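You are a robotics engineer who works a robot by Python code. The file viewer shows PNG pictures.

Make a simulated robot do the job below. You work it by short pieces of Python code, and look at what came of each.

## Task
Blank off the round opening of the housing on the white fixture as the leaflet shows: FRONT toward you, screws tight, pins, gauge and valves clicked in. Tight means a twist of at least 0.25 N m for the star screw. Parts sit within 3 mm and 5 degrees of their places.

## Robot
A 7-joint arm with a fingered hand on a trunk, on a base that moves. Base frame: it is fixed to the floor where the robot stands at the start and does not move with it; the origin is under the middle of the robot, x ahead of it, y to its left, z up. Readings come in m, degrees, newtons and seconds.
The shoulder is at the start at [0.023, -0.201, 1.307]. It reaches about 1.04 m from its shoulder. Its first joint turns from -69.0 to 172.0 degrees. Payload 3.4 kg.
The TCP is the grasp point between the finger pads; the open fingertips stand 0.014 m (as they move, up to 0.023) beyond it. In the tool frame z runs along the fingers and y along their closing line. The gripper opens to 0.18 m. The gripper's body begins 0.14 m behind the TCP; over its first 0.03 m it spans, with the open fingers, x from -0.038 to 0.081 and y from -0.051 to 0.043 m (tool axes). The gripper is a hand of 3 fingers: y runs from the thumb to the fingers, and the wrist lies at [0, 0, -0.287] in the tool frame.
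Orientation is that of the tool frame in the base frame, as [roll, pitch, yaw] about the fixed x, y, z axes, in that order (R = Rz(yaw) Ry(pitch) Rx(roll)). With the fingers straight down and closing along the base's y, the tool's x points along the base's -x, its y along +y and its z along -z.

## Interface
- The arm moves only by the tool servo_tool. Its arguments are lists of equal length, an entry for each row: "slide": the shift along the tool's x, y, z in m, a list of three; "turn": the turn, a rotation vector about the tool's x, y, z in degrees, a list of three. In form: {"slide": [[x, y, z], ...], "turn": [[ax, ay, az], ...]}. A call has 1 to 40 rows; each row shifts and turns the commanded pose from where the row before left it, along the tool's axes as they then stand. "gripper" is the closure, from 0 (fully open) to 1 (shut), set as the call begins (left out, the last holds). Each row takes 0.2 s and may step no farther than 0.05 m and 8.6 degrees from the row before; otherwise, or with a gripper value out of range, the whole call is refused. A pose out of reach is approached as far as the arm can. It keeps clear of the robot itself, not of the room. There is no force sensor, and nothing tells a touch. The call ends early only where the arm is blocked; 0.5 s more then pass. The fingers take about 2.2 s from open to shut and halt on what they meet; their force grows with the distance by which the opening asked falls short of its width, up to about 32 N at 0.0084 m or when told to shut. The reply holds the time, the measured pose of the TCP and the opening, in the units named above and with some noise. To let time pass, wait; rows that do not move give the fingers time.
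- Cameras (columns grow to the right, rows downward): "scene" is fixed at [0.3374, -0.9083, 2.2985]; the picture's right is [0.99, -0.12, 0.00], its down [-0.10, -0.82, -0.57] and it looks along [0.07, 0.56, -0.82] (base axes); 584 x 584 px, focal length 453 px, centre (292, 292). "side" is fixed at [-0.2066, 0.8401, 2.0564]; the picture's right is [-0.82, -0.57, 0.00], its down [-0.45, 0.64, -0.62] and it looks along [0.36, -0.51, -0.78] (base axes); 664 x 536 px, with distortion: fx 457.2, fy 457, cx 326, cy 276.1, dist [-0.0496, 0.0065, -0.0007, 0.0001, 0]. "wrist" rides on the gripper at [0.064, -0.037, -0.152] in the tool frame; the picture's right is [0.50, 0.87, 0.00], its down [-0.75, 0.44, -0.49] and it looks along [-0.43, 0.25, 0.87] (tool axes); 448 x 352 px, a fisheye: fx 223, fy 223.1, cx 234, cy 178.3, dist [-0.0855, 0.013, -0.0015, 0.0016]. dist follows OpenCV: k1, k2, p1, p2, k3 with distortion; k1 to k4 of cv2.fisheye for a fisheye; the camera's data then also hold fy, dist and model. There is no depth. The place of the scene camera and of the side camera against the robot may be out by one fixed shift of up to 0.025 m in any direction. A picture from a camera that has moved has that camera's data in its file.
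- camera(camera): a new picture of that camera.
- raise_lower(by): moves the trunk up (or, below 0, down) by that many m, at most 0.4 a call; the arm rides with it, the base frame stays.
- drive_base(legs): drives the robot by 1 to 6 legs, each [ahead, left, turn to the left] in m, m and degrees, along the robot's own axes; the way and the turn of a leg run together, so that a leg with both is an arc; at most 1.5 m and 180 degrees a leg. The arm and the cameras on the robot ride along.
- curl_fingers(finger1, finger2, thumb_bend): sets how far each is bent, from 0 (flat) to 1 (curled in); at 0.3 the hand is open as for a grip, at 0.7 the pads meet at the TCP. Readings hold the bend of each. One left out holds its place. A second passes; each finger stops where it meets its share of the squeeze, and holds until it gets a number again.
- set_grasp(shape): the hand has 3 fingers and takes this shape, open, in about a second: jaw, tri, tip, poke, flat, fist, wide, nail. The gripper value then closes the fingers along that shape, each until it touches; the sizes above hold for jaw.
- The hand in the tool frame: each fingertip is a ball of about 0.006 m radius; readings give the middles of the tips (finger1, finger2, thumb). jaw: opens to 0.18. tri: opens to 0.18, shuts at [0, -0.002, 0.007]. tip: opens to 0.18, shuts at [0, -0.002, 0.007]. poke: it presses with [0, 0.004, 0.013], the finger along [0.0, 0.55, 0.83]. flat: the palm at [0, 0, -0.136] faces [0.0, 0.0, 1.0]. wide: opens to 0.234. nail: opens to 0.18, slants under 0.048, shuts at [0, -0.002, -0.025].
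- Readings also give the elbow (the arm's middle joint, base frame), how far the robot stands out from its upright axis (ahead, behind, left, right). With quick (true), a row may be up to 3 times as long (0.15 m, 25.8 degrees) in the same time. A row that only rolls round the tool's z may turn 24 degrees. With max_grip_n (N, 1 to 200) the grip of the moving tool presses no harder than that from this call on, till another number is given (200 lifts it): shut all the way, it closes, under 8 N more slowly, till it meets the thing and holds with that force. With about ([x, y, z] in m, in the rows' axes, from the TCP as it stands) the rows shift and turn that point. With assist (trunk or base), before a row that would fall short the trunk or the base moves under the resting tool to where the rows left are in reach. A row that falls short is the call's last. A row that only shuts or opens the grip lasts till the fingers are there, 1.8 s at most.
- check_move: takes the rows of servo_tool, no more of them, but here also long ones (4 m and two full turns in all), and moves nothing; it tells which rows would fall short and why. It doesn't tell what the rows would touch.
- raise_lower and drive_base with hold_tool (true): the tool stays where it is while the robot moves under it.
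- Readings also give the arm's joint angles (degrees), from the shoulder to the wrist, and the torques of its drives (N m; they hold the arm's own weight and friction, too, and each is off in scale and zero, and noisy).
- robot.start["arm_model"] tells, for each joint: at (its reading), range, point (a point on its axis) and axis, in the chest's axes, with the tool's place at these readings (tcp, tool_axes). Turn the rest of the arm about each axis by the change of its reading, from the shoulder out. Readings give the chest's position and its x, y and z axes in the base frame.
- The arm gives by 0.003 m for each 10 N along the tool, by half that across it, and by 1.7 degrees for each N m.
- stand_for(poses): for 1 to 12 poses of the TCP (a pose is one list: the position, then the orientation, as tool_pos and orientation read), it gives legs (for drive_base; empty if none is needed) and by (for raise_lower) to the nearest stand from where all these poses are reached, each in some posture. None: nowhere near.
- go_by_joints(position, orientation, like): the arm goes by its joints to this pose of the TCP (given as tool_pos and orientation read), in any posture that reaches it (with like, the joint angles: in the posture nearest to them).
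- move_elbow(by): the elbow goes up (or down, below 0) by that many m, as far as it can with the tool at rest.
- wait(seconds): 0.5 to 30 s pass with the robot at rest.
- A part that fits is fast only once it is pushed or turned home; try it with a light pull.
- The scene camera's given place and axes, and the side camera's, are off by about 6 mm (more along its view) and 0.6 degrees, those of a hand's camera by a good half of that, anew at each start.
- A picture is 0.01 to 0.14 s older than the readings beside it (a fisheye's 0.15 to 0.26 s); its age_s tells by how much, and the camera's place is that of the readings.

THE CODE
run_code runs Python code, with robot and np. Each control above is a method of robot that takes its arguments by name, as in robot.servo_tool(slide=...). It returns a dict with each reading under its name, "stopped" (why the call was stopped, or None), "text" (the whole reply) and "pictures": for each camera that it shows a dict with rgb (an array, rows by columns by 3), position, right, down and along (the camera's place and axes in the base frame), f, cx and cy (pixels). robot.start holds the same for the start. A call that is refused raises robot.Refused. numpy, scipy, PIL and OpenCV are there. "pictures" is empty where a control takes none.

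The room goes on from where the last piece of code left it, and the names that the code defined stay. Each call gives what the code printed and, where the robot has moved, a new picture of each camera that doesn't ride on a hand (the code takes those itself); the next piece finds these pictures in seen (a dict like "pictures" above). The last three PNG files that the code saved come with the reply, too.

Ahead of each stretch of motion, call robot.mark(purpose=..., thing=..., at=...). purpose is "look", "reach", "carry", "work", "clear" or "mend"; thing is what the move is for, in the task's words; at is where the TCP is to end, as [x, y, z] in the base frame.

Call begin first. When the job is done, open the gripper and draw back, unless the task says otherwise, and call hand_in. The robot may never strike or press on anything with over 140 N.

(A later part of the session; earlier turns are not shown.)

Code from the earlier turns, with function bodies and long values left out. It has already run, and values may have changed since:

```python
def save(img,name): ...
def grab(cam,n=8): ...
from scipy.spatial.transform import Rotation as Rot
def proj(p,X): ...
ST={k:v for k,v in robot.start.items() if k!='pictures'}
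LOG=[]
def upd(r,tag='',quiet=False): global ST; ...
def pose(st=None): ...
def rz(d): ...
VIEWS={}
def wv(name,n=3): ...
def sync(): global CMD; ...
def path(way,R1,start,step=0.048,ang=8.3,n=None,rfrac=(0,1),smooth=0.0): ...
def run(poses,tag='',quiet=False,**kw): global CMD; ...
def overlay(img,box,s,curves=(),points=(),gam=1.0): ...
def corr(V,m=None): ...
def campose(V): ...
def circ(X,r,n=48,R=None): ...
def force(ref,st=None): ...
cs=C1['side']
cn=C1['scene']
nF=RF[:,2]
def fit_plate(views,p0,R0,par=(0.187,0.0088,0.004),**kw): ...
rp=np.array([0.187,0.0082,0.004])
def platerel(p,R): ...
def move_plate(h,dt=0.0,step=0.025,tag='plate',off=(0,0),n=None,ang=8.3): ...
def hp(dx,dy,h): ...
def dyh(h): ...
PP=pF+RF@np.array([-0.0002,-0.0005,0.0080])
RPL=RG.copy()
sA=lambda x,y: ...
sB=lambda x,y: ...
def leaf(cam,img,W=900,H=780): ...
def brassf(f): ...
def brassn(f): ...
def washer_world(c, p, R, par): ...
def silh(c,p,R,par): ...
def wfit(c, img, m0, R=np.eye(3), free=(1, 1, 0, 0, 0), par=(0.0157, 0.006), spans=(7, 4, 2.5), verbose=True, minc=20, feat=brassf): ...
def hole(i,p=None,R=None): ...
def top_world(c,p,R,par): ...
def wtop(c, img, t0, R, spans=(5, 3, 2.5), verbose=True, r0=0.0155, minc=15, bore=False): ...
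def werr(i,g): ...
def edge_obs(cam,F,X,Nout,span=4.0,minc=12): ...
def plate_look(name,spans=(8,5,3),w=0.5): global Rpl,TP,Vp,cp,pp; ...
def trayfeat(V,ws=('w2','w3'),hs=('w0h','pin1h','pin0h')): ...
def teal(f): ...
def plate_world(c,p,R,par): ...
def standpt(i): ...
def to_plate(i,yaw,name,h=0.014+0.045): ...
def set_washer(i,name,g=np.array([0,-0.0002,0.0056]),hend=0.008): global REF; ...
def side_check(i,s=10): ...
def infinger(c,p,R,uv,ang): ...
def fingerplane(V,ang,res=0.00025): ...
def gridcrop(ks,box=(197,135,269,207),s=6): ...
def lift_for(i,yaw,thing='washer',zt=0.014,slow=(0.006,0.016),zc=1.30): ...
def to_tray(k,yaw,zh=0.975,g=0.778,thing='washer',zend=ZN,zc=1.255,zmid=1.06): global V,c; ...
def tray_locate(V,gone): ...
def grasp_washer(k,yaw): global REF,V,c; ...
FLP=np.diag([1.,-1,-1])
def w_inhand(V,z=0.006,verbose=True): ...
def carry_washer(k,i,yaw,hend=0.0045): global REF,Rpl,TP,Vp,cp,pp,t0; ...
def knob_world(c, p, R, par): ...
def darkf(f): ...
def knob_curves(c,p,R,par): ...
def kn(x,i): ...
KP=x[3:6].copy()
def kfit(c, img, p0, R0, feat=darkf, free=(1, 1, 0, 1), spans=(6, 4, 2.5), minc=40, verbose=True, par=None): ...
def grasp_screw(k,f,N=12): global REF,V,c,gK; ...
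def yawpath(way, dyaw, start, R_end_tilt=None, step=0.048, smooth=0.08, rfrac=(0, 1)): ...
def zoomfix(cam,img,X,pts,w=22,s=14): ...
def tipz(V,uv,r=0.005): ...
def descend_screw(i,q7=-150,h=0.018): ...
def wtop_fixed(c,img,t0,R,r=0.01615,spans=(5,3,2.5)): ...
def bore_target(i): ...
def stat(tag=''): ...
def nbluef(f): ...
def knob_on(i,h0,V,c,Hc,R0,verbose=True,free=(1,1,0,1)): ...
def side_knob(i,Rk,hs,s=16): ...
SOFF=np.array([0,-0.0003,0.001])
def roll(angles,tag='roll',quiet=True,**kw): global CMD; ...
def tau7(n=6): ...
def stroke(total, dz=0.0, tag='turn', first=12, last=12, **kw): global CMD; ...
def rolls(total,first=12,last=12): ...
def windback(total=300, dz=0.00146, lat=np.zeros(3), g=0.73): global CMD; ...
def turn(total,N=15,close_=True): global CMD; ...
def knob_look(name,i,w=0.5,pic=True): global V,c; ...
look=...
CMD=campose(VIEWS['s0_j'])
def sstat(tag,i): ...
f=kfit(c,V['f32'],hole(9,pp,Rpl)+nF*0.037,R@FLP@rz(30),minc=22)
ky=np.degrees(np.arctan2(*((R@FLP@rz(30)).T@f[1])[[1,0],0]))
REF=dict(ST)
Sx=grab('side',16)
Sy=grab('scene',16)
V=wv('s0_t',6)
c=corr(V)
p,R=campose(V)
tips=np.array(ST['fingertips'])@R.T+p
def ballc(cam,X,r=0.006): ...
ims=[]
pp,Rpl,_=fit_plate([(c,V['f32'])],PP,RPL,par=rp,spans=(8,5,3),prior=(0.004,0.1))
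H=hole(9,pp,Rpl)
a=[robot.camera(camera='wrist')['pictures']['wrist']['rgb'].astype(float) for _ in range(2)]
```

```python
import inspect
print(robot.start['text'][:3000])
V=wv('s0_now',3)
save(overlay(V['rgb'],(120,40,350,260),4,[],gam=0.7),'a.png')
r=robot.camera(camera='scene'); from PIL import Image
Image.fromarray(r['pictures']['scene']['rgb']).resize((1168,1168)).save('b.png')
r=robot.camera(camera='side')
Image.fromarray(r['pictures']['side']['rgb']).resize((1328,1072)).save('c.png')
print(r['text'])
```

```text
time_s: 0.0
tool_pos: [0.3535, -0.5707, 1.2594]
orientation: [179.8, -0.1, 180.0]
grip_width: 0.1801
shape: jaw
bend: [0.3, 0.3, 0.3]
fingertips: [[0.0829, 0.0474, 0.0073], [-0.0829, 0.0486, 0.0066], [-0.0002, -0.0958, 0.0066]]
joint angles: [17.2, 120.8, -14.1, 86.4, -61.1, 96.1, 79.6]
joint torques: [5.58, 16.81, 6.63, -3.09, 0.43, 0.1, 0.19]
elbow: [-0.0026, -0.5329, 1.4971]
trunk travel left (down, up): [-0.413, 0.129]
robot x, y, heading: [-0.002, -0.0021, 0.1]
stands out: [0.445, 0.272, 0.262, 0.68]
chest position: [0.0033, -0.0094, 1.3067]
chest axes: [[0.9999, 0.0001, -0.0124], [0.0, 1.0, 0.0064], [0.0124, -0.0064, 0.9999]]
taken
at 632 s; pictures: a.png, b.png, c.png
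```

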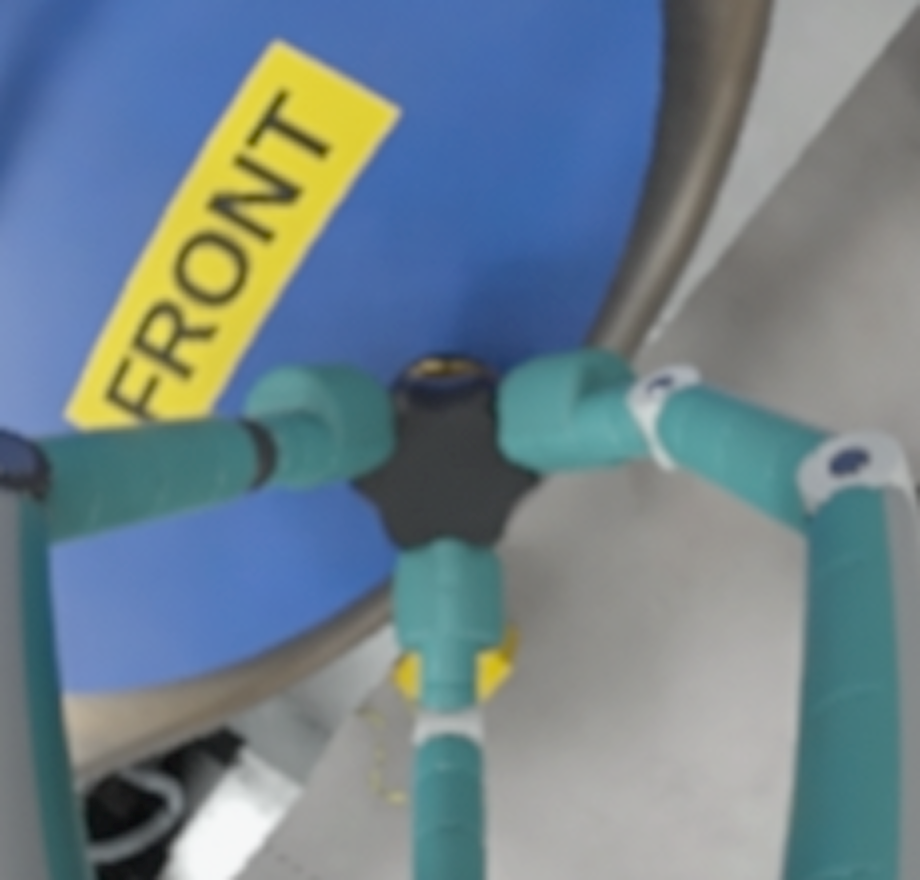

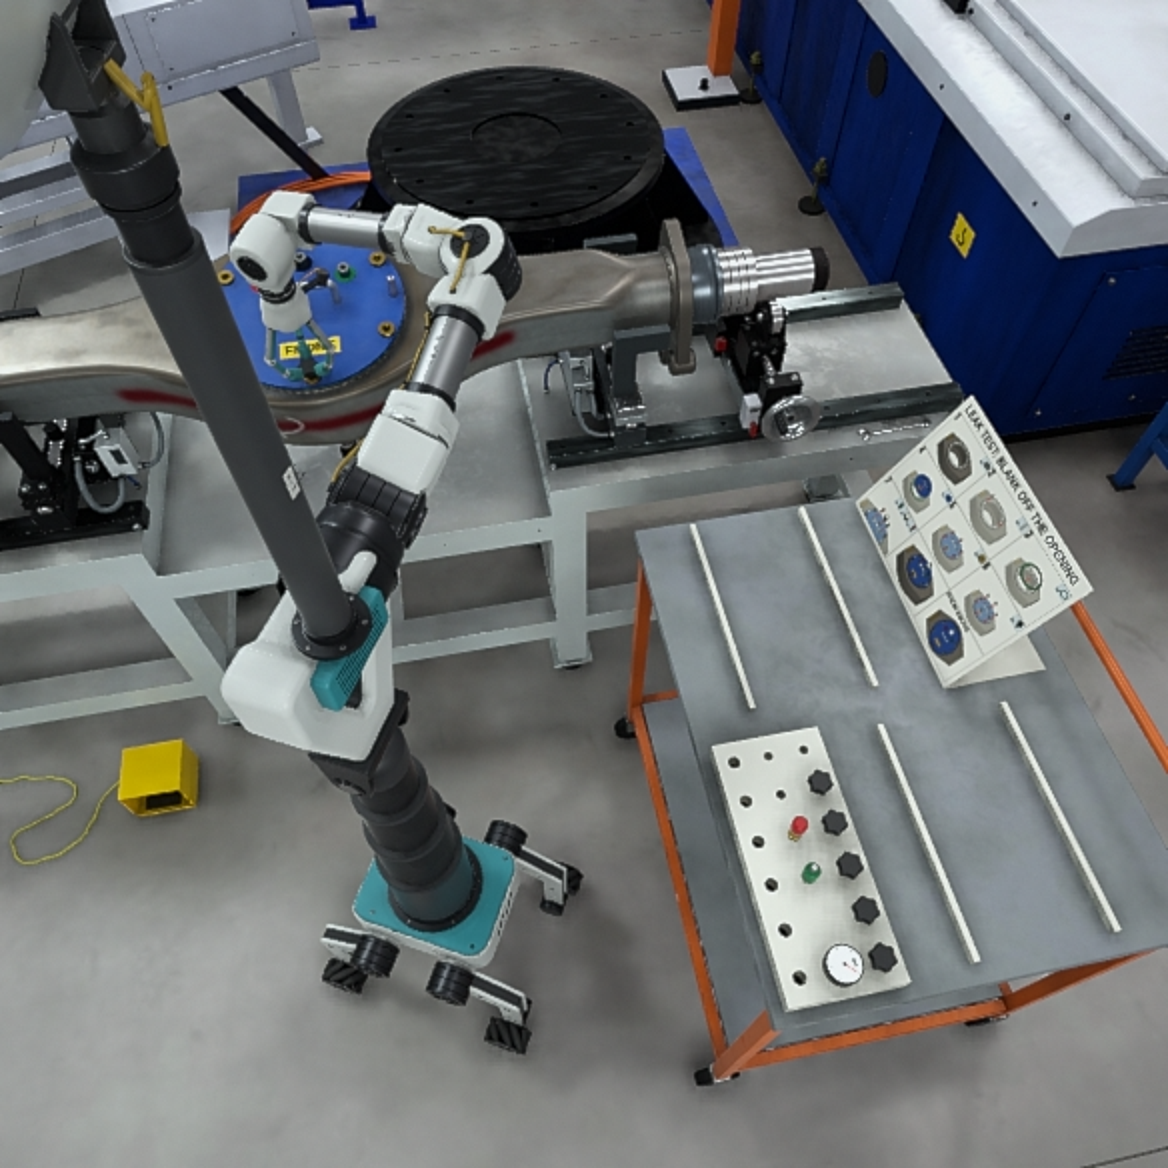

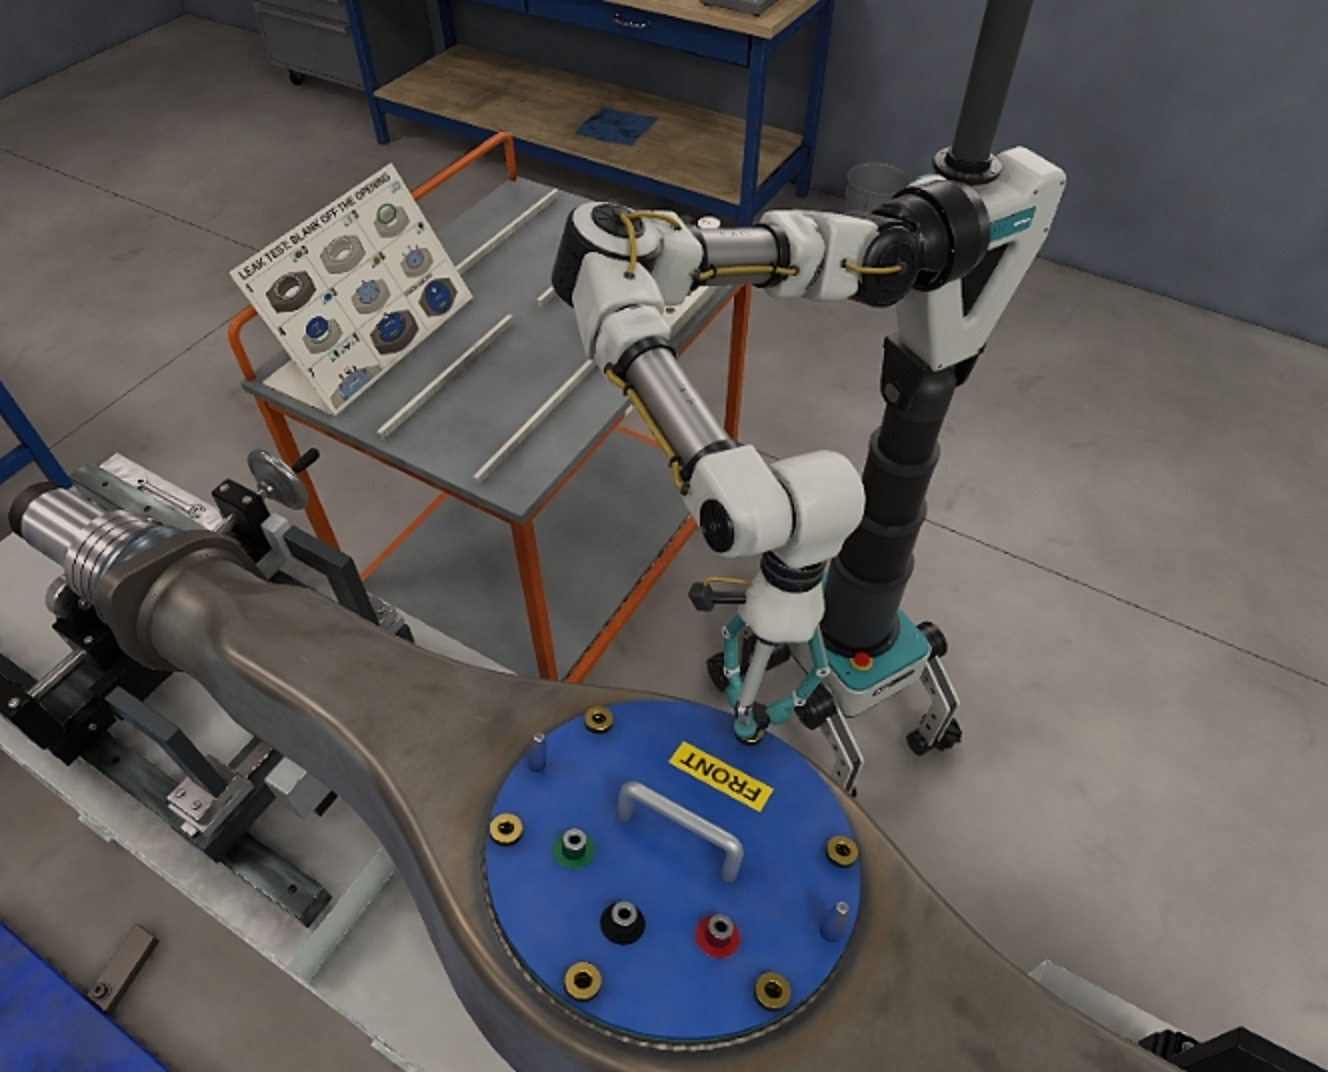

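```python
for tag,s in LOG[-52:]:
    tp=np.array(s['fingertips']); p_=np.array(s['tool_pos'])
    print('%-10s t%6.1f'%(tag[:10],s['time_s']),'pos',((p_-hole(9))@RPL*1000).round(1),'w %.4f'%s['grip_width'],'q7 %6.1f'%s['joint angles'][6],'t7 %.2f'%s['joint torques'][6],'r',(np.hypot(tp[:,0],tp[:,1])*1000).round(1),'z',(tp[:,2]*1000).round(1),'b',s['bend'],'F',(RPL.T@force(REF,s)[:3]).round(0))
```

```text
in         t 536.0 pos [-0.2 -1.  67. ] w 0.0310 q7 -147.7 t7 0.21 r [20.7 20.8 19.9] z [7.  8.  6.5] b [0.64, 0.64, 0.63] F [ 0. -0. -0.]
in         t 536.8 pos [ 0.2 -1.8 60.9] w 0.0296 q7 -147.7 t7 0.26 r [18.6 17.8 19.2] z [6.1 5.7 5.9] b [0.65, 0.65, 0.63] F [ 0. -0.  1.]
in         t 537.8 pos [ 1.3  0.7 60.3] w 0.0273 q7 -147.4 t7 0.20 r [17.2 17.4 16.2] z [6.6 5.6 5.2] b [0.65, 0.65, 0.64] F [4. 1. 8.]
wait       t 538.3 pos [ 1.3  0.7 60.3] w 0.0273 q7 -147.4 t7 0.14 r [17.2 17.4 16.2] z [6.6 5.6 5.2] b [0.65, 0.65, 0.64] F [4. 1. 8.]
follow     t 539.8 pos [ 0.5  0.5 49.7] w 0.0495 q7 -147.5 t7 0.25 r [30.6 31.4 30. ] z [7.5 6.6 6.7] b [0.59, 0.59, 0.59] F [0. 0. 0.]
wait       t 540.3 pos [ 0.5  0.6 49.7] w 0.0495 q7 -147.5 t7 0.18 r [30.6 31.4 30. ] z [7.5 6.6 6.7] b [0.59, 0.59, 0.59] F [ 1. -0.  0.]
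close      t 541.4 pos [-0.1  1.  48.4] w 0.0304 q7 -147.6 t7 0.25 r [21.5 21.2 21.4] z [7.4 6.8 6.6] b [0.63, 0.63, 0.63] F [0. 0. 0.]
roll       t 543.0 pos [ 1.4  0.3 47.4] w 0.0318 q7  -48.1 t7 0.28 r [20.9 21.8 21.4] z [6.2 6.6 6.6] b [0.63, 0.63, 0.63] F [ 1.  2. -1.]
wait       t 543.5 pos [ 1.4  0.4 47.3] w 0.0317 q7  -48.1 t7 0.19 r [21.8 21.8 19.7] z [6.8 6.6 7.3] b [0.63, 0.64, 0.63] F [ 1.  2. -2.]
turn       t 546.1 pos [ 0.5 -1.9 45.3] w 0.0313 q7  158.9 t7 0.21 r [19.8 20.1 19.4] z [5.7 5.8 5.7] b [0.65, 0.64, 0.63] F [ 1. -1. -1.]
wait       t 546.6 pos [ 0.5 -1.6 45.5] w 0.0308 q7  158.8 t7 0.22 r [19.2 20.2 20.3] z [7.  5.6 6.8] b [0.64, 0.64, 0.63] F [ 1. -1. -0.]
back       t 551.0 pos [ 1.   0.4 49.3] w 0.0498 q7 -139.7 t7 0.17 r [31.4 30.  29.9] z [6.7 7.1 7.1] b [0.59, 0.59, 0.59] F [ 1. -0. -0.]
wait       t 551.5 pos [ 1.6  0.5 48.7] w 0.0498 q7 -139.8 t7 0.19 r [31.4 30.  29.9] z [6.7 7.1 7.1] b [0.59, 0.59, 0.59] F [ 0.  0. -1.]
close      t 552.3 pos [ 1.4  0.  47.4] w 0.0358 q7 -139.8 t7 0.15 r [22.9 24.7 23. ] z [7.2 7.  6.9] b [0.62, 0.62, 0.62] F [ 0.  0. -0.]
turn       t 555.8 pos [ 0.8  0.2 46.6] w 0.0331 q7  159.3 t7 0.30 r [21.4 22.7 21.3] z [6.2 7.  6.2] b [0.64, 0.63, 0.62] F [ 0. -2. -4.]
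back       t 560.3 pos [ 1.3  0.7 46.6] w 0.0494 q7 -139.4 t7 0.23 r [30.1 30.2 31. ] z [6.9 7.3 7.1] b [0.59, 0.6, 0.59] F [ 0. -0. -0.]
turn       t 564.7 pos [ 1.  -0.9 43.6] w 0.0318 q7  159.7 t7 0.22 r [20.5 21.5 20.4] z [7.2 7.1 5.6] b [0.64, 0.63, 0.63] F [ 0. -0. -4.]
back       t 569.1 pos [ 1.5 -0.9 44. ] w 0.0472 q7 -139.8 t7 0.18 r [30.3 29.6 30.5] z [6.9 7.4 8. ] b [0.59, 0.59, 0.6] F [ 1. -0.  0.]
wait       t 569.6 pos [ 0.7 -0.8 44. ] w 0.0472 q7 -139.7 t7 0.23 r [30.3 29.6 30.5] z [6.9 7.4 8. ] b [0.59, 0.59, 0.6] F [ 1. -0. -1.]
close      t 571.0 pos [ 0.8 -0.2 43.2] w 0.0312 q7 -139.6 t7 0.24 r [21.7 22.1 19.1] z [6.6 6.7 6.3] b [0.63, 0.63, 0.63] F [-1. -1. -2.]
turn       t 573.4 pos [ 1.8 -0.1 41.8] w 0.0307 q7   40.6 t7 0.28 r [20.2 22.1 19.1] z [6.7 6.7 6.3] b [0.64, 0.63, 0.63] F [ 2.  1. -3.]
turn       t 575.2 pos [ 2.3 -0.7 41.2] w 0.0306 q7  159.5 t7 0.29 r [21.6 21.3 19.1] z [7.  7.8 6.3] b [0.64, 0.63, 0.63] F [-2. -2. -5.]
wait       t 575.7 pos [ 2.4 -0.6 41.7] w 0.0298 q7  159.5 t7 0.19 r [21.6 21.3 20.6] z [7.  7.8 7. ] b [0.63, 0.63, 0.63] F [-2. -1. -6.]
back       t 580.1 pos [ 1.1 -0.  39.8] w 0.0482 q7 -143.6 t7 0.16 r [31.2 29.4 31.4] z [7.  7.4 8.2] b [0.59, 0.59, 0.59] F [0. 0. 0.]
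close      t 581.5 pos [ 1.2  0.1 39.3] w 0.0317 q7 -143.5 t7 0.21 r [20.3 21.6 20.7] z [6.8 7.4 5.8] b [0.63, 0.63, 0.63] F [ 1. -0. -1.]
turn       t 582.9 pos [ 1.6  0.8 40.2] w 0.0316 q7  -83.7 t7 0.29 r [21.8 21.6 20.7] z [6.3 7.4 5.8] b [0.63, 0.63, 0.63] F [ 1. -0. -1.]
turn       t 584.2 pos [ 1.7 -1.1 40.4] w 0.0313 q7  -23.6 t7 0.23 r [21.9 21.1 20.7] z [6.  7.1 5.8] b [0.64, 0.63, 0.63] F [-0.  2. -4.]
turn       t 585.6 pos [ 1.8 -1.5 40.2] w 0.0313 q7   36.5 t7 0.26 r [21.9 21.1 20.7] z [6.  7.1 5.8] b [0.64, 0.63, 0.63] F [ 2.  1. -4.]
turn       t 586.9 pos [-4.6  1.9 50.6] w 0.0218 q7   96.2 t7 0.19 r [3.4 3.  4.3] z [0.9 1.6 0.6] b [0.72, 0.72, 0.66] F [-5.  1. 14.]
turn       t 588.4 pos [ 0.1 -1.3 54.7] w 0.0017 q7  155.0 t7 0.19 r [4.6 3.9 3.2] z [4.6 6.6 4.5] b [0.71, 0.71, 0.72] F [-2.  1. 21.]
wait       t 589.0 pos [ 0.4  1.1 51.1] w 0.0000 q7  155.1 t7 0.36 r [11.5 15.7  7.8] z [2.  0.4 3.3] b [0.74, 0.76, 0.73] F [ 1.  1. 19.]
off        t 590.3 pos [ 1.4  0.6 60.6] w 0.0048 q7  155.1 t7 0.22 r [9.5 8.6 8.1] z [7.7 7.9 7.3] b [0.69, 0.69, 0.69] F [ 0.  1. -1.]
back       t 593.1 pos [ 0.6 -0.5 60.1] w 0.0493 q7   36.2 t7 0.17 r [29.9 31.8 30.5] z [6.6 7.  6.7] b [0.59, 0.59, 0.59] F [0. 0. 0.]
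wait       t 593.6 pos [ 0.5 -0.5 60.2] w 0.0493 q7   36.3 t7 0.25 r [29.9 31.8 30.5] z [6.6 7.  6.7] b [0.59, 0.59, 0.59] F [ 0.  0. -1.]
down       t 594.9 pos [ 1.5  0.1 40.4] w 0.0493 q7   54.8 t7 0.18 r [29.9 31.8 30.5] z [6.6 7.  6.7] b [0.59, 0.59, 0.59] F [ 0.  0. -0.]
close      t 596.8 pos [-0.7 -1.  52.8] w 0.0315 q7   54.2 t7 0.16 r [21.1 21.8 19.5] z [7.6 6.7 7. ] b [0.63, 0.63, 0.63] F [ 2. -1. 19.]
wait       t 597.3 pos [ 1.9  0.4 40.7] w 0.0294 q7   54.5 t7 0.23 r [21.3 21.8 22.3] z [8.  7.8 8.1] b [0.63, 0.63, 0.63] F [1. 1. 3.]
roll       t 599.0 pos [ 1.1  0.7 41.1] w 0.0299 q7   58.7 t7 0.26 r [23.2 21.8 22.3] z [7.9 7.8 8.1] b [0.63, 0.63, 0.63] F [1. 1. 4.]
roll       t 599.7 pos [-0.1  0.1 42. ] w 0.0299 q7   62.7 t7 0.26 r [23.5 21.8 22.9] z [8.4 7.8 7.5] b [0.63, 0.63, 0.63] F [1. 2. 3.]
roll       t 600.5 pos [ 0.2  0.6 42. ] w 0.0297 q7   66.4 t7 0.24 r [23.5 21.8 22.9] z [8.4 7.8 7.5] b [0.62, 0.63, 0.63] F [1. 2. 3.]
roll       t 601.3 pos [ 0.1  0.6 41.8] w 0.0299 q7   70.4 t7 0.30 r [23.5 21.8 22.9] z [8.4 7.8 7.5] b [0.62, 0.63, 0.63] F [2. 2. 4.]
wait       t 601.9 pos [ 0.3  0.3 41.8] w 0.0299 q7   70.3 t7 0.24 r [23.5 21.8 22.9] z [8.4 7.8 7.5] b [0.62, 0.63, 0.63] F [2. 2. 4.]
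roll       t 607.3 pos [ 0.5  0.5 41.3] w 0.0394 q7   54.4 t7 0.17 r [25.7 26.1 25.7] z [6.7 6.2 7.4] b [0.61, 0.61, 0.62] F [ 0.  0. -1.]
close      t 608.3 pos [ 1.3 -1.1 43.8] w 0.0236 q7   54.3 t7 0.14 r [20.9 22.5 20.9] z [8.4 7.9 8.1] b [0.63, 0.63, 0.65] F [ 1. -1.  7.]
wait       t 608.9 pos [ 0.1 -0.6 45.1] w 0.0277 q7   54.2 t7 0.15 r [20.3 19.7 22.2] z [7.7 7.4 7.3] b [0.64, 0.64, 0.63] F [-1. -0.  7.]
wait       t 609.4 pos [-3.1 -2.8 52. ] w 0.0193 q7   54.1 t7 0.15 r [3. 3. 7.] z [2.4 0.3 1.3] b [0.72, 0.72, 0.66] F [ 1.  5. 10.]
off        t 613.7 pos [-0.1  0.4 57.3] w 0.0095 q7   54.2 t7 0.25 r [11.1 10.5 11.7] z [6.7 7.3 7.2] b [0.68, 0.68, 0.68] F [-0. -0.  3.]
open       t 614.6 pos [ 0.2  1.1 55.6] w 0.0508 q7   54.3 t7 0.25 r [30.7 31.3 30.8] z [6.6 7.  6.8] b [0.59, 0.59, 0.59] F [ 0.  0. -0.]
wait       t 615.2 pos [ 0.3  1.1 55.8] w 0.0505 q7   54.3 t7 0.20 r [30.7 31.3 30.8] z [6.6 7.  6.8] b [0.59, 0.59, 0.59] F [ 0.  0. -1.]
down       t 616.0 pos [ 1.1  1.9 32.4] w 0.0505 q7   56.0 t7 0.25 r [30.7 31.3 30.8] z [6.6 7.  6.8] b [0.59, 0.59, 0.59] F [0. 0. 0.]
close      t 617.4 pos [ 0.3  0.6 42.8] w 0.0351 q7   55.7 t7 0.16 r [18.5 17.5 19.1] z [5.2 5.6 4.2] b [0.65, 0.66, 0.62] F [ 2. -2. 18.]
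wait       t 618.0 pos [ 0.1  0.6 42.6] w 0.0351 q7   55.4 t7 0.14 r [18.5 17.5 19.1] z [5.2 5.6 4.2] b [0.65, 0.65, 0.62] F [ 1. -2. 21.]
at 632 s; pictures: none, as the robot has not moved
```

```python
import time
fr=[];rs=[]
for i in range(16):
    r=robot.camera(camera='wrist'); fr.append(r['pictures']['wrist']); rs.append({k:v for k,v in r.items() if k!='pictures'})
print(rs[0].keys())
for f_,r in zip(fr,rs): print(r.get('time_s'),np.round(f_['position'],4),f_.get('age_s'))
A=np.array([f_['rgb'].astype(np.float32) for f_ in fr])
sd=A.std(0).mean(2)
Image.fromarray(np.clip(sd*20,0,255).astype(np.uint8)).resize((896,704)).save('a.png')
tiles=[Image.fromarray((255*(f_['rgb'][105:205,185:280]/255.)**0.6).astype(np.uint8)).resize((285,300),Image.BICUBIC) for f_ in fr]
M=Image.new('RGB',(285*4,300*4))
for i,t in enumerate(tiles): M.paste(t,((i%4)*285,(i//4)*300))
M.save('b.png')
```

```text
dict_keys(['stopped', 'text', 'taken'])
None [0.0504 0.4068 1.3313] 0.2
None [0.0504 0.4068 1.3313] 0.204
None [0.0504 0.4068 1.3313] 0.197
None [0.0504 0.4068 1.3313] 0.224
None [0.0504 0.4068 1.3313] 0.217
None [0.0504 0.4068 1.3313] 0.201
None [0.0504 0.4068 1.3313] 0.195
None [0.0504 0.4068 1.3313] 0.221
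None [0.0504 0.4068 1.3313] 0.205
None [0.0504 0.4068 1.3313] 0.222
None [0.0505 0.4068 1.3313] 0.215
None [0.0505 0.4068 1.3313] 0.199
None [0.0505 0.4068 1.3313] 0.202
None [0.0505 0.4068 1.3313] 0.219
None [0.0505 0.4068 1.3313] 0.212
None [0.0505 0.4068 1.3313] 0.206
at 636 s; pictures: a.png, b.png
```

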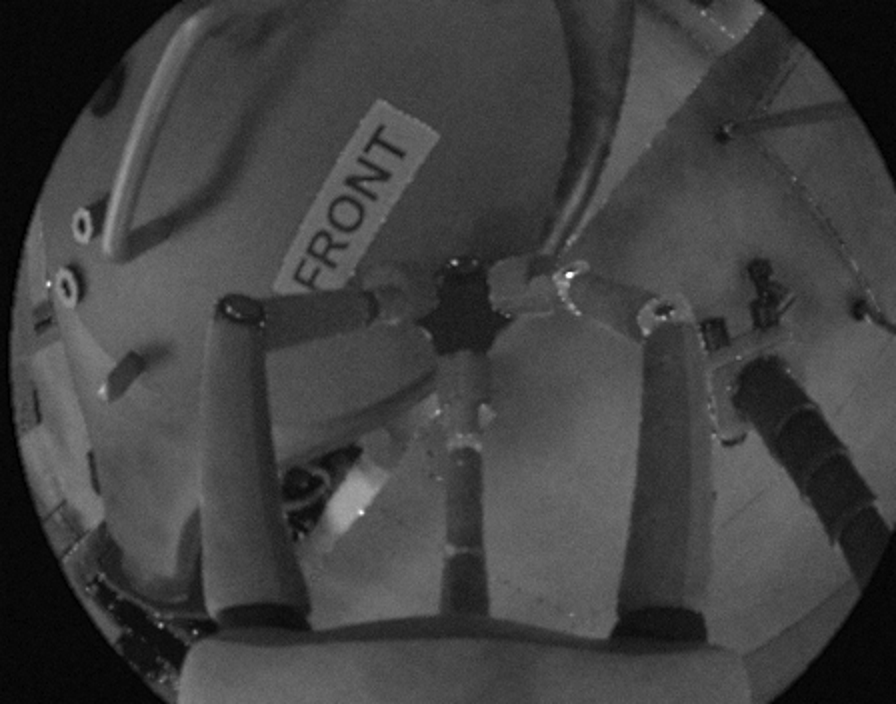

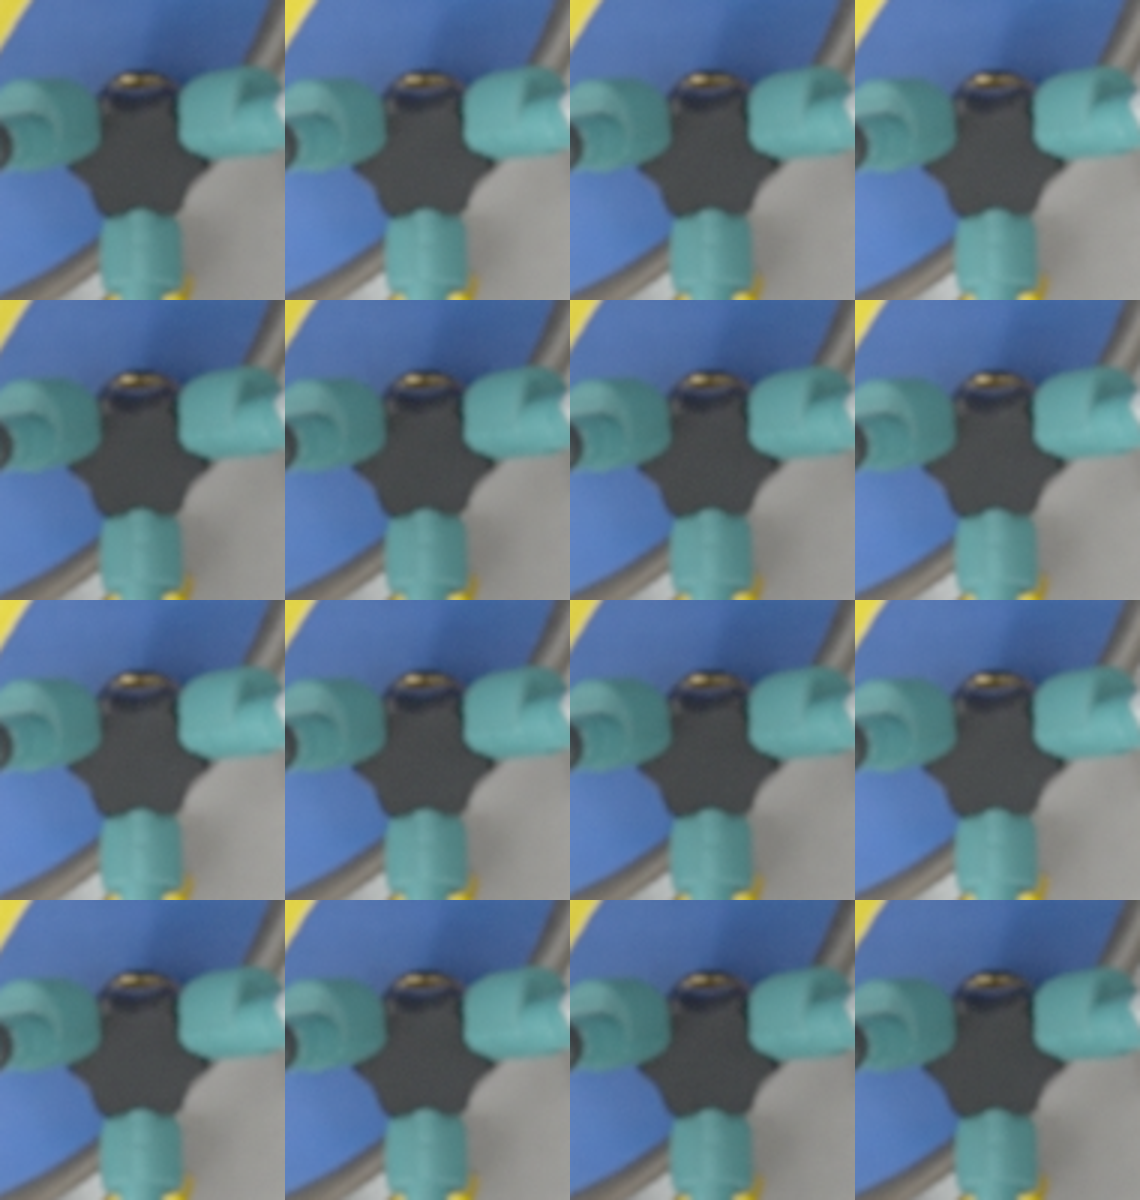

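```python
print(KP)
V=wv('s0_now',6); c=corr(V); p,R=campose(V)
print('hand',((p-hole(9))@RPL*1000).round(1))
for z0 in (-0.006,0,0.006):
    f=kfit(c,V['f32'],p+R[:,2]*z0,R@FLP@rz(30),free=(1,1,1,1),minc=22)
    print(z0,'knob rel hole',((f[0]-hole(9))@RPL*1000).round(1),'in hand',((f[0]-p)@R*1000).round(1))
for h in (0.036,0.040,0.045):
    f=kfit(c,V['f32'],hole(9)+nF*h,R@FLP@rz(30),free=(1,1,0,1),minc=22)
    print(h,'knob rel hole',((f[0]-hole(9))@RPL*1000).round(1),'in hand',((f[0]-p)@R*1000).round(1))
save(overlay(V['rgb'],(180,100,290,210),8,f[2],gam=0.55),'a.png')
print(list(VIEWS)[-14:])
```

```text
[0.0178 0.0013 0.0121]
hand [ 0.9 -1.6 43.2]
knob [-0.0106  0.397   1.1747] d [ 1.97  0.75 -6.37] yaw -0.4 n 31 med px 0.21
-0.006 knob rel hole [ 2.6 -2.8 42.8] in hand [ 1.3 -1.6  0.4]
knob [-0.0103  0.3971  1.1754] d [2.36 0.74 0.31] yaw -0.3 n 32 med px 0.22
0 knob rel hole [ 2.8 -3.1 43.5] in hand [ 1.7 -1.8 -0.3]
knob [-0.0103  0.3971  1.1754] d [2.36 0.74 6.31] yaw -0.3 n 32 med px 0.22
0.006 knob rel hole [ 2.8 -3.1 43.5] in hand [ 1.7 -1.8 -0.3]
knob [-0.0139  0.3962  1.1676] d [-0.19  0.78  0.  ] yaw -0.5 n 31 med px 0.3
0.036 knob rel hole [ 0.5  0.6 36. ] in hand [-2.1  0.2  7.2]
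knob [-0.0119  0.3968  1.1718] d [2.24 0.71 0.  ] yaw -0.2 n 31 med px 0.24
0.04 knob rel hole [ 1.9 -1.4 40. ] in hand [-0.  -1.   3.2]
knob [-0.0096  0.3972  1.1769] d [ 4.92  0.49 -0.  ] yaw -0.4 n 35 med px 0.28
0.045 knob rel hole [ 3.2 -3.8 45. ] in hand [ 2.4 -2.1 -1.8]
['s0_h', 's0_i', 's0_j', 's0_k', 's0_l', 's0_m', 's0_n', 's0_o', 's0_p', 's0_q', 's0_r', 's0_s', 's0_t', 's0_now']
at 640 s; pictures: a.png
```

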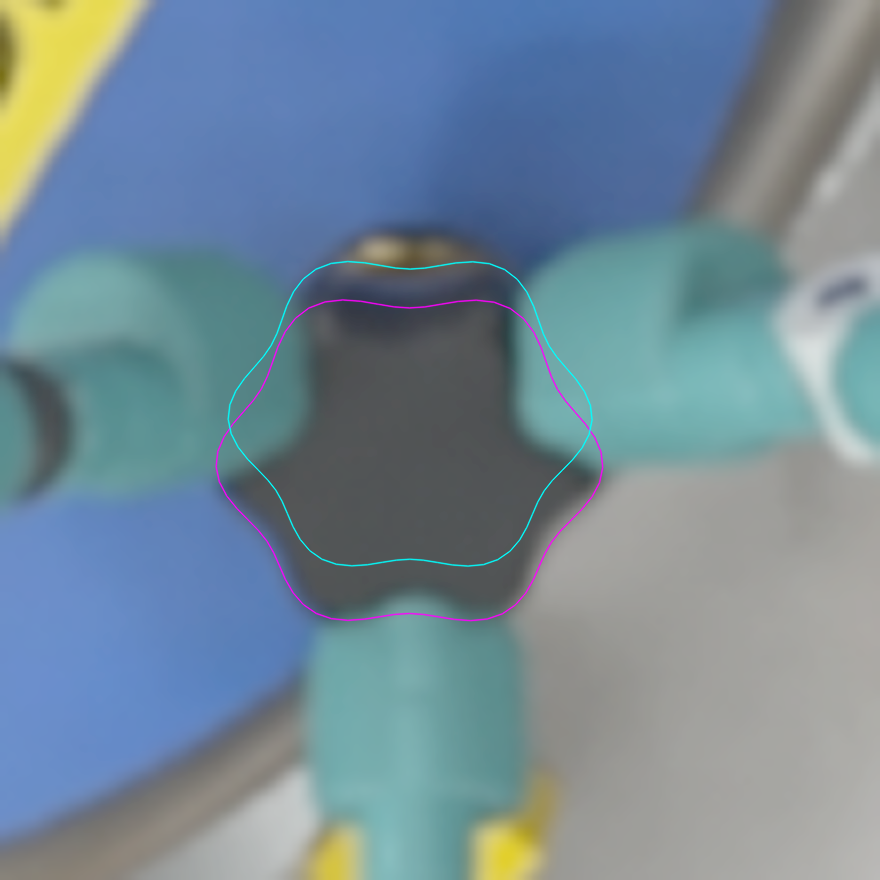

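```python
def tq(n=3):
    a=[ST['joint torques'][6]]
    for _ in range(n-1):
        upd(robot.wait(seconds=0.5),'wait',True); a.append(ST['joint torques'][6])
    return np.round(a,2)
robot.mark(purpose='work',thing='star screw',at=list(map(float,CMD[0])))
for k in range(3):
    roll([4.0]); sstat('tw',9)
    if abs(ST['joint torques'][6]-0.25)>0.4: break
print(tq(2))
V=wv('s0_u',3); c=corr(V); p,R=campose(V)
f=kfit(c,V['f32'],hole(9)+nF*0.036,R@FLP@rz(30)@rz(12),free=(1,1,0,1),minc=22)
save(overlay(V['rgb'],(180,100,290,210),8,f[2] if f else [],gam=0.55),'a.png')
```

```text
tw F [ 0.6 -0.7 20.2] pos [ 1.6  0.6 44.5] w 0.0352 q7 59.7 tau7 0.23 lag -0.15 r [18.5 16.8 19.1] ang [ 27. 143. -90.] z [5.1 4.9 4.2] t 641.1
tw F [ 1.2  2.1 19.3] pos [-0.4  1.4 44. ] w 0.0352 q7 63.3 tau7 0.26 lag 0.02 r [20.2 16.8 17.5] ang [ 18. 140. -91.] z [5.7 5.6 4.5] t 641.9
tw F [ 2.4  3.6 18.4] pos [ 0.5  3.2 42.5] w 0.0351 q7 67.2 tau7 0.31 lag 0.24 r [20.8 14.4 19. ] ang [ 16. 132. -89.] z [5.3 5.3 4.1] t 642.5
[0.31 0.28]
knob [-0.0163  0.3924  1.1668] d [-4.46 -0.81  0.  ] yaw -9.4 n 26 med px 0.33
at 643 s; pictures: scene, side, a.png
```

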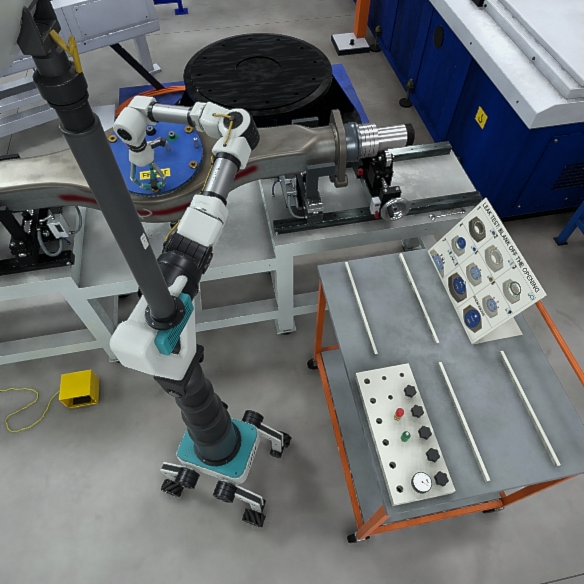

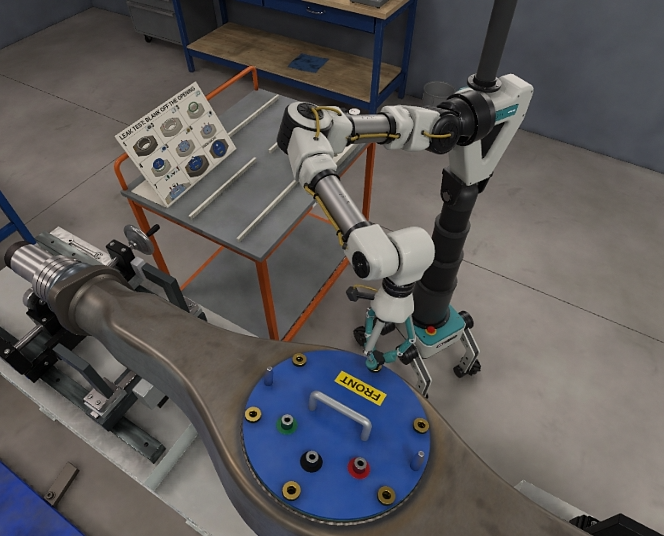

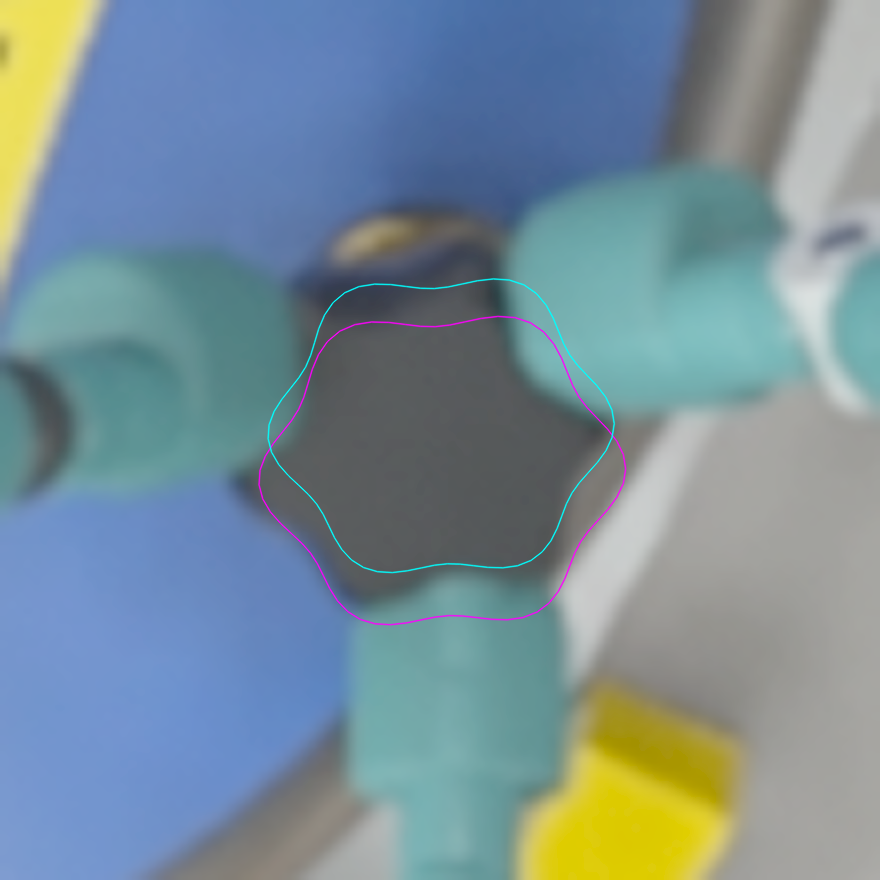

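```python
def shove(dx,dy=0,dz=0,a=0,**kw):
    global CMD
    r=upd(robot.servo_tool(slide=[[float(dx),float(dy),float(dz)]],turn=[[0,0,float(a)]],**kw),'shove',True)
    CMD=(CMD[0]+CMD[1]@np.array([dx,dy,dz]),CMD[1]@rz(a))
    if r['stopped']: print('STOPPED',r['stopped'])
def tstat(tag,i):
    f=force(REF); p_=np.array(ST['tool_pos']); tp=np.array(ST['fingertips']); R=CMD[1]
    print(tag,'Ftool',(R.T@f[:3]).round(1),'pos tool',((p_-hole(i))@R*1000).round(1),'w',ST['grip_width'],'q7',ST['joint angles'][6],'tau7',ST['joint torques'][6],'tips',(tp*1000).round(0).astype(int).tolist(),'t',ST['time_s'])
tstat('0',9)
for k in range(4):
    shove(0.003); tstat('push',9)
    p_=(np.array(ST['tool_pos'])-hole(9))@CMD[1]
    if ST['joint torques'][6]>0.6 or p_[0]>0.004: break
print(tq(3))
V=wv('s0_v',3); c=corr(V); p,R=campose(V)
f=kfit(c,V['f32'],hole(9)+nF*0.036,R@FLP@rz(30)@rz(12),free=(1,1,0,1),minc=22)
save(overlay(V['rgb'],(180,100,290,210),8,f[2] if f else [],gam=0.55),'a.png')
```

```text
0 Ftool [ -4.3  -1.2 -17.8] pos tool [ -3.6   0.4 -42.3] w 0.0352 q7 67.3 tau7 0.28 tips [[20, 6, 5], [-10, 12, 4], [0, -19, 4]] t 643.1
push Ftool [ -5.2  -1.  -18. ] pos tool [ -3.1  -0.1 -42.7] w 0.0348 q7 67.1 tau7 0.25 tips [[19, 5, 5], [-10, 13, 4], [0, -19, 4]] t 647.4
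push Ftool [ -6.7  -0.7 -18.2] pos tool [  0.4  -0.6 -43.4] w 0.034 q7 66.6 tau7 0.29 tips [[16, 5, 5], [-13, 15, 7], [0, -19, 4]] t 648.3
push Ftool [ -7.   -1.1 -17.9] pos tool [  3.7  -1.2 -43.1] w 0.0345 q7 66.8 tau7 0.3 tips [[14, 5, 4], [-16, 14, 6], [0, -20, 5]] t 649.4
push Ftool [ -8.7  -1.2 -18.4] pos tool [  5.4   0.8 -42.2] w 0.0345 q7 66.6 tau7 0.28 tips [[12, 4, 4], [-17, 15, 6], [0, -20, 5]] t 650.3
[0.28 0.31 0.24]
knob [-0.0163  0.3953  1.1675] d [-2.63  1.55  0.  ] yaw -9.3 n 29 med px 0.55
at 652 s; pictures: scene, side, a.png
```

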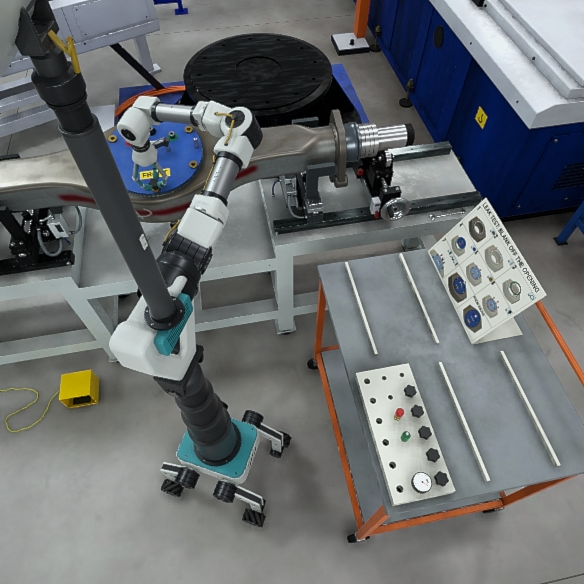

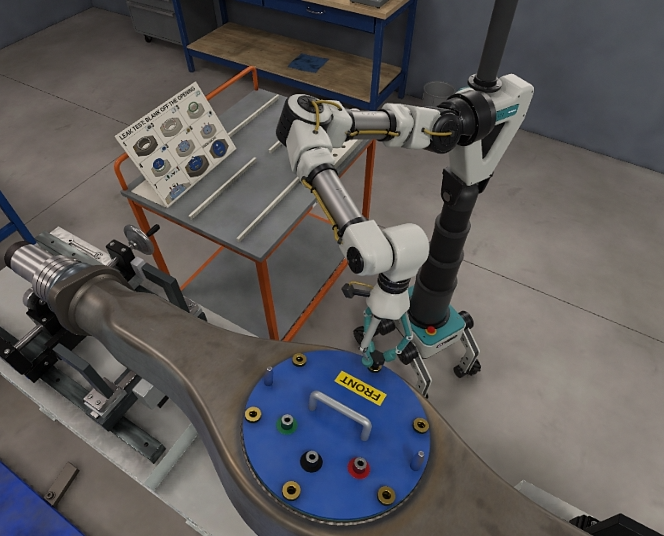

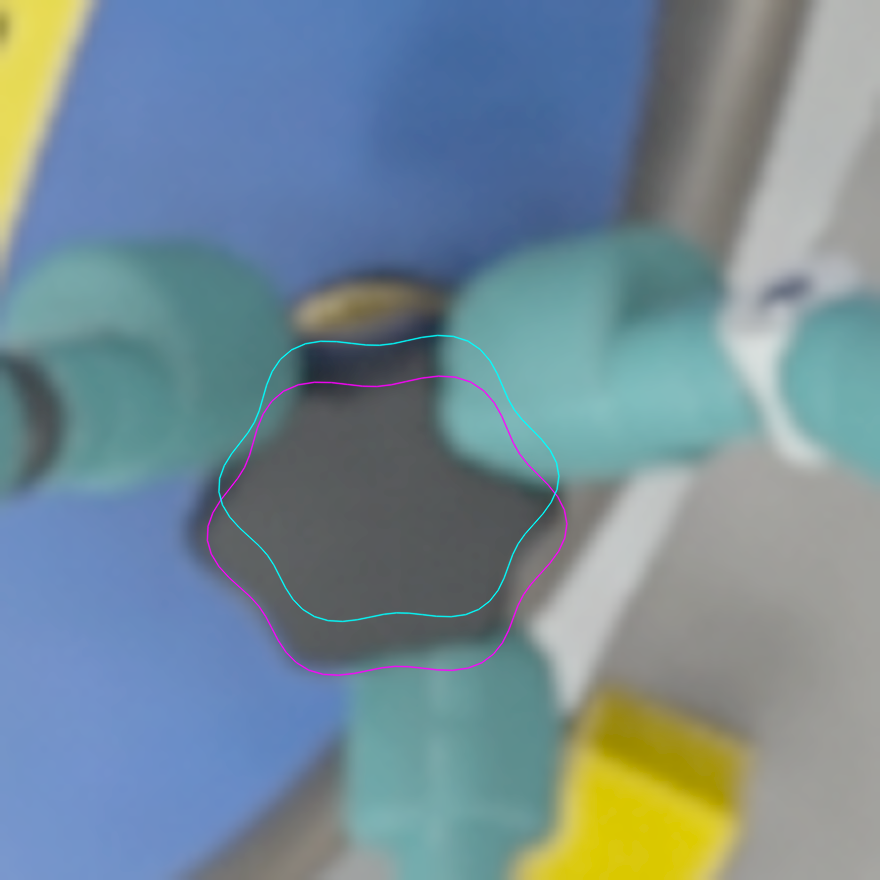

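```python
robot.mark(purpose='mend',thing='star screw',at=list(map(float,hole(9)+nF*0.035)))
R1=CMD[1]@rz(-8); tgt=CMD[0]-CMD[1][:,0]*0.012+nF*0.002
run([(CMD[0]-CMD[1][:,0]*0.006+nF*0.006,CMD[1]@rz(-4)),(tgt,R1),(tgt,R1)],'recentre',quiet=True,gripper=0.73,max_grip_n=200)
tstat('open',9)
V=look('s0_w',6); c=corr(V); p,R=CMD
def kyaw(V,i,h=0.036,y0=None,verbose=False):
    c=corr(V); p,R=campose(V); best=None
    for y in ([0,15,30,45] if y0 is None else [y0]):
        f=kfit(c,V['f32'],hole(i)+nF*h,RPL@rz(y),free=(1,1,0,1),minc=22,verbose=False,spans=(8,6,4,2.5))
        if f is None: continue
        edge_obs.n=nF; o=edge_obs(c,darkf(V['f32']),*knob_world(c,f[0],f[1],KP),span=1.2,minc=22)
        if best is None or len(o)>best[0]: best=(len(o),f)
    if best is None: return None
    f=best[1]; M=RPL.T@f[1]; return round(float(np.degrees(np.arctan2(M[1,0],M[0,0]))%60),1),((f[0]-hole(i))@RPL*1000).round(1),best[0],f
for n in ['s0_l','s0_m','s0_n','s0_o','s0_p','s0_q','s0_r','s0_s','s0_t','s0_now','s0_u','s0_v','s0_w']:
    k=kyaw(VIEWS[n],9); s=VIEWS[n]['st']
    print(n,'t',s['time_s'],'w',s['grip_width'],'hand',((campose(VIEWS[n])[0]-hole(9))@RPL*1000).round(1),k[:3] if k else None)
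save(overlay(V['rgb'],(170,90,300,220),7,k[3][2],gam=0.55),'a.png')
```

```text
open Ftool [-0.3 -0.   0.7] pos tool [ -1.6  -1.9 -34.6] w 0.0499 q7 60.6 tau7 0.25 tips [[26, 15, 6], [-27, 15, 7], [0, -30, 6]] t 652.9
s0_l t 575.7 w 0.0298 hand [ 1.2 -0.2 41.3] (24.5, array([ 4.3,  1.9, 36. ]), 37)
s0_m t 589.0 w 0.0 hand [ 6.2 -0.3 56.3] None
s0_n t 593.6 w 0.0493 hand [ 1.5  0.5 60.7] (2.8, array([-0.3,  1.6, 36. ]), 53)
s0_o t 597.3 w 0.0294 hand [ 0.8 -0.2 40.8] (5.9, array([-1.5,  3.1, 36. ]), 37)
s0_p t 601.9 w 0.0299 hand [ 0.  -0.3 41.7] (56.6, array([-3.8,  3.5, 36. ]), 31)
s0_q t 609.4 w 0.0193 hand [-2.7  2.1 51.2] (2.7, array([-1.5,  5.5, 36. ]), 14)
s0_r t 615.2 w 0.0505 hand [ 1.   1.2 56.3] (9.1, array([ 0.5,  2.9, 36. ]), 46)
s0_s t 618.0 w 0.0351 hand [ 1.1 -1.3 43.2] (4.9, array([ 0.9,  0.5, 36. ]), 35)
s0_t t 618.0 w 0.0351 hand [ 0.9 -1.5 43.2] (4.1, array([ 0.5,  0.7, 36. ]), 33)
s0_now t 618.0 w 0.0351 hand [ 0.9 -1.6 43.2] (4.2, array([ 0.6,  0.7, 36. ]), 33)
s0_u t 643.1 w 0.0352 hand [-0.1  2.6 42.4] (3.8, array([-0.2,  1.7, 36. ]), 28)
s0_v t 651.4 w 0.0352 hand [-0.1 -6.  42.9] (0.0, array([ 1.4,  2.8, 36. ]), 35)
s0_w t 653.4 w 0.0501 hand [ 1.   0.9 35. ] (59.9, array([ 0.7,  2.5, 36. ]), 40)
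at 653 s; pictures: scene, side, a.png
```

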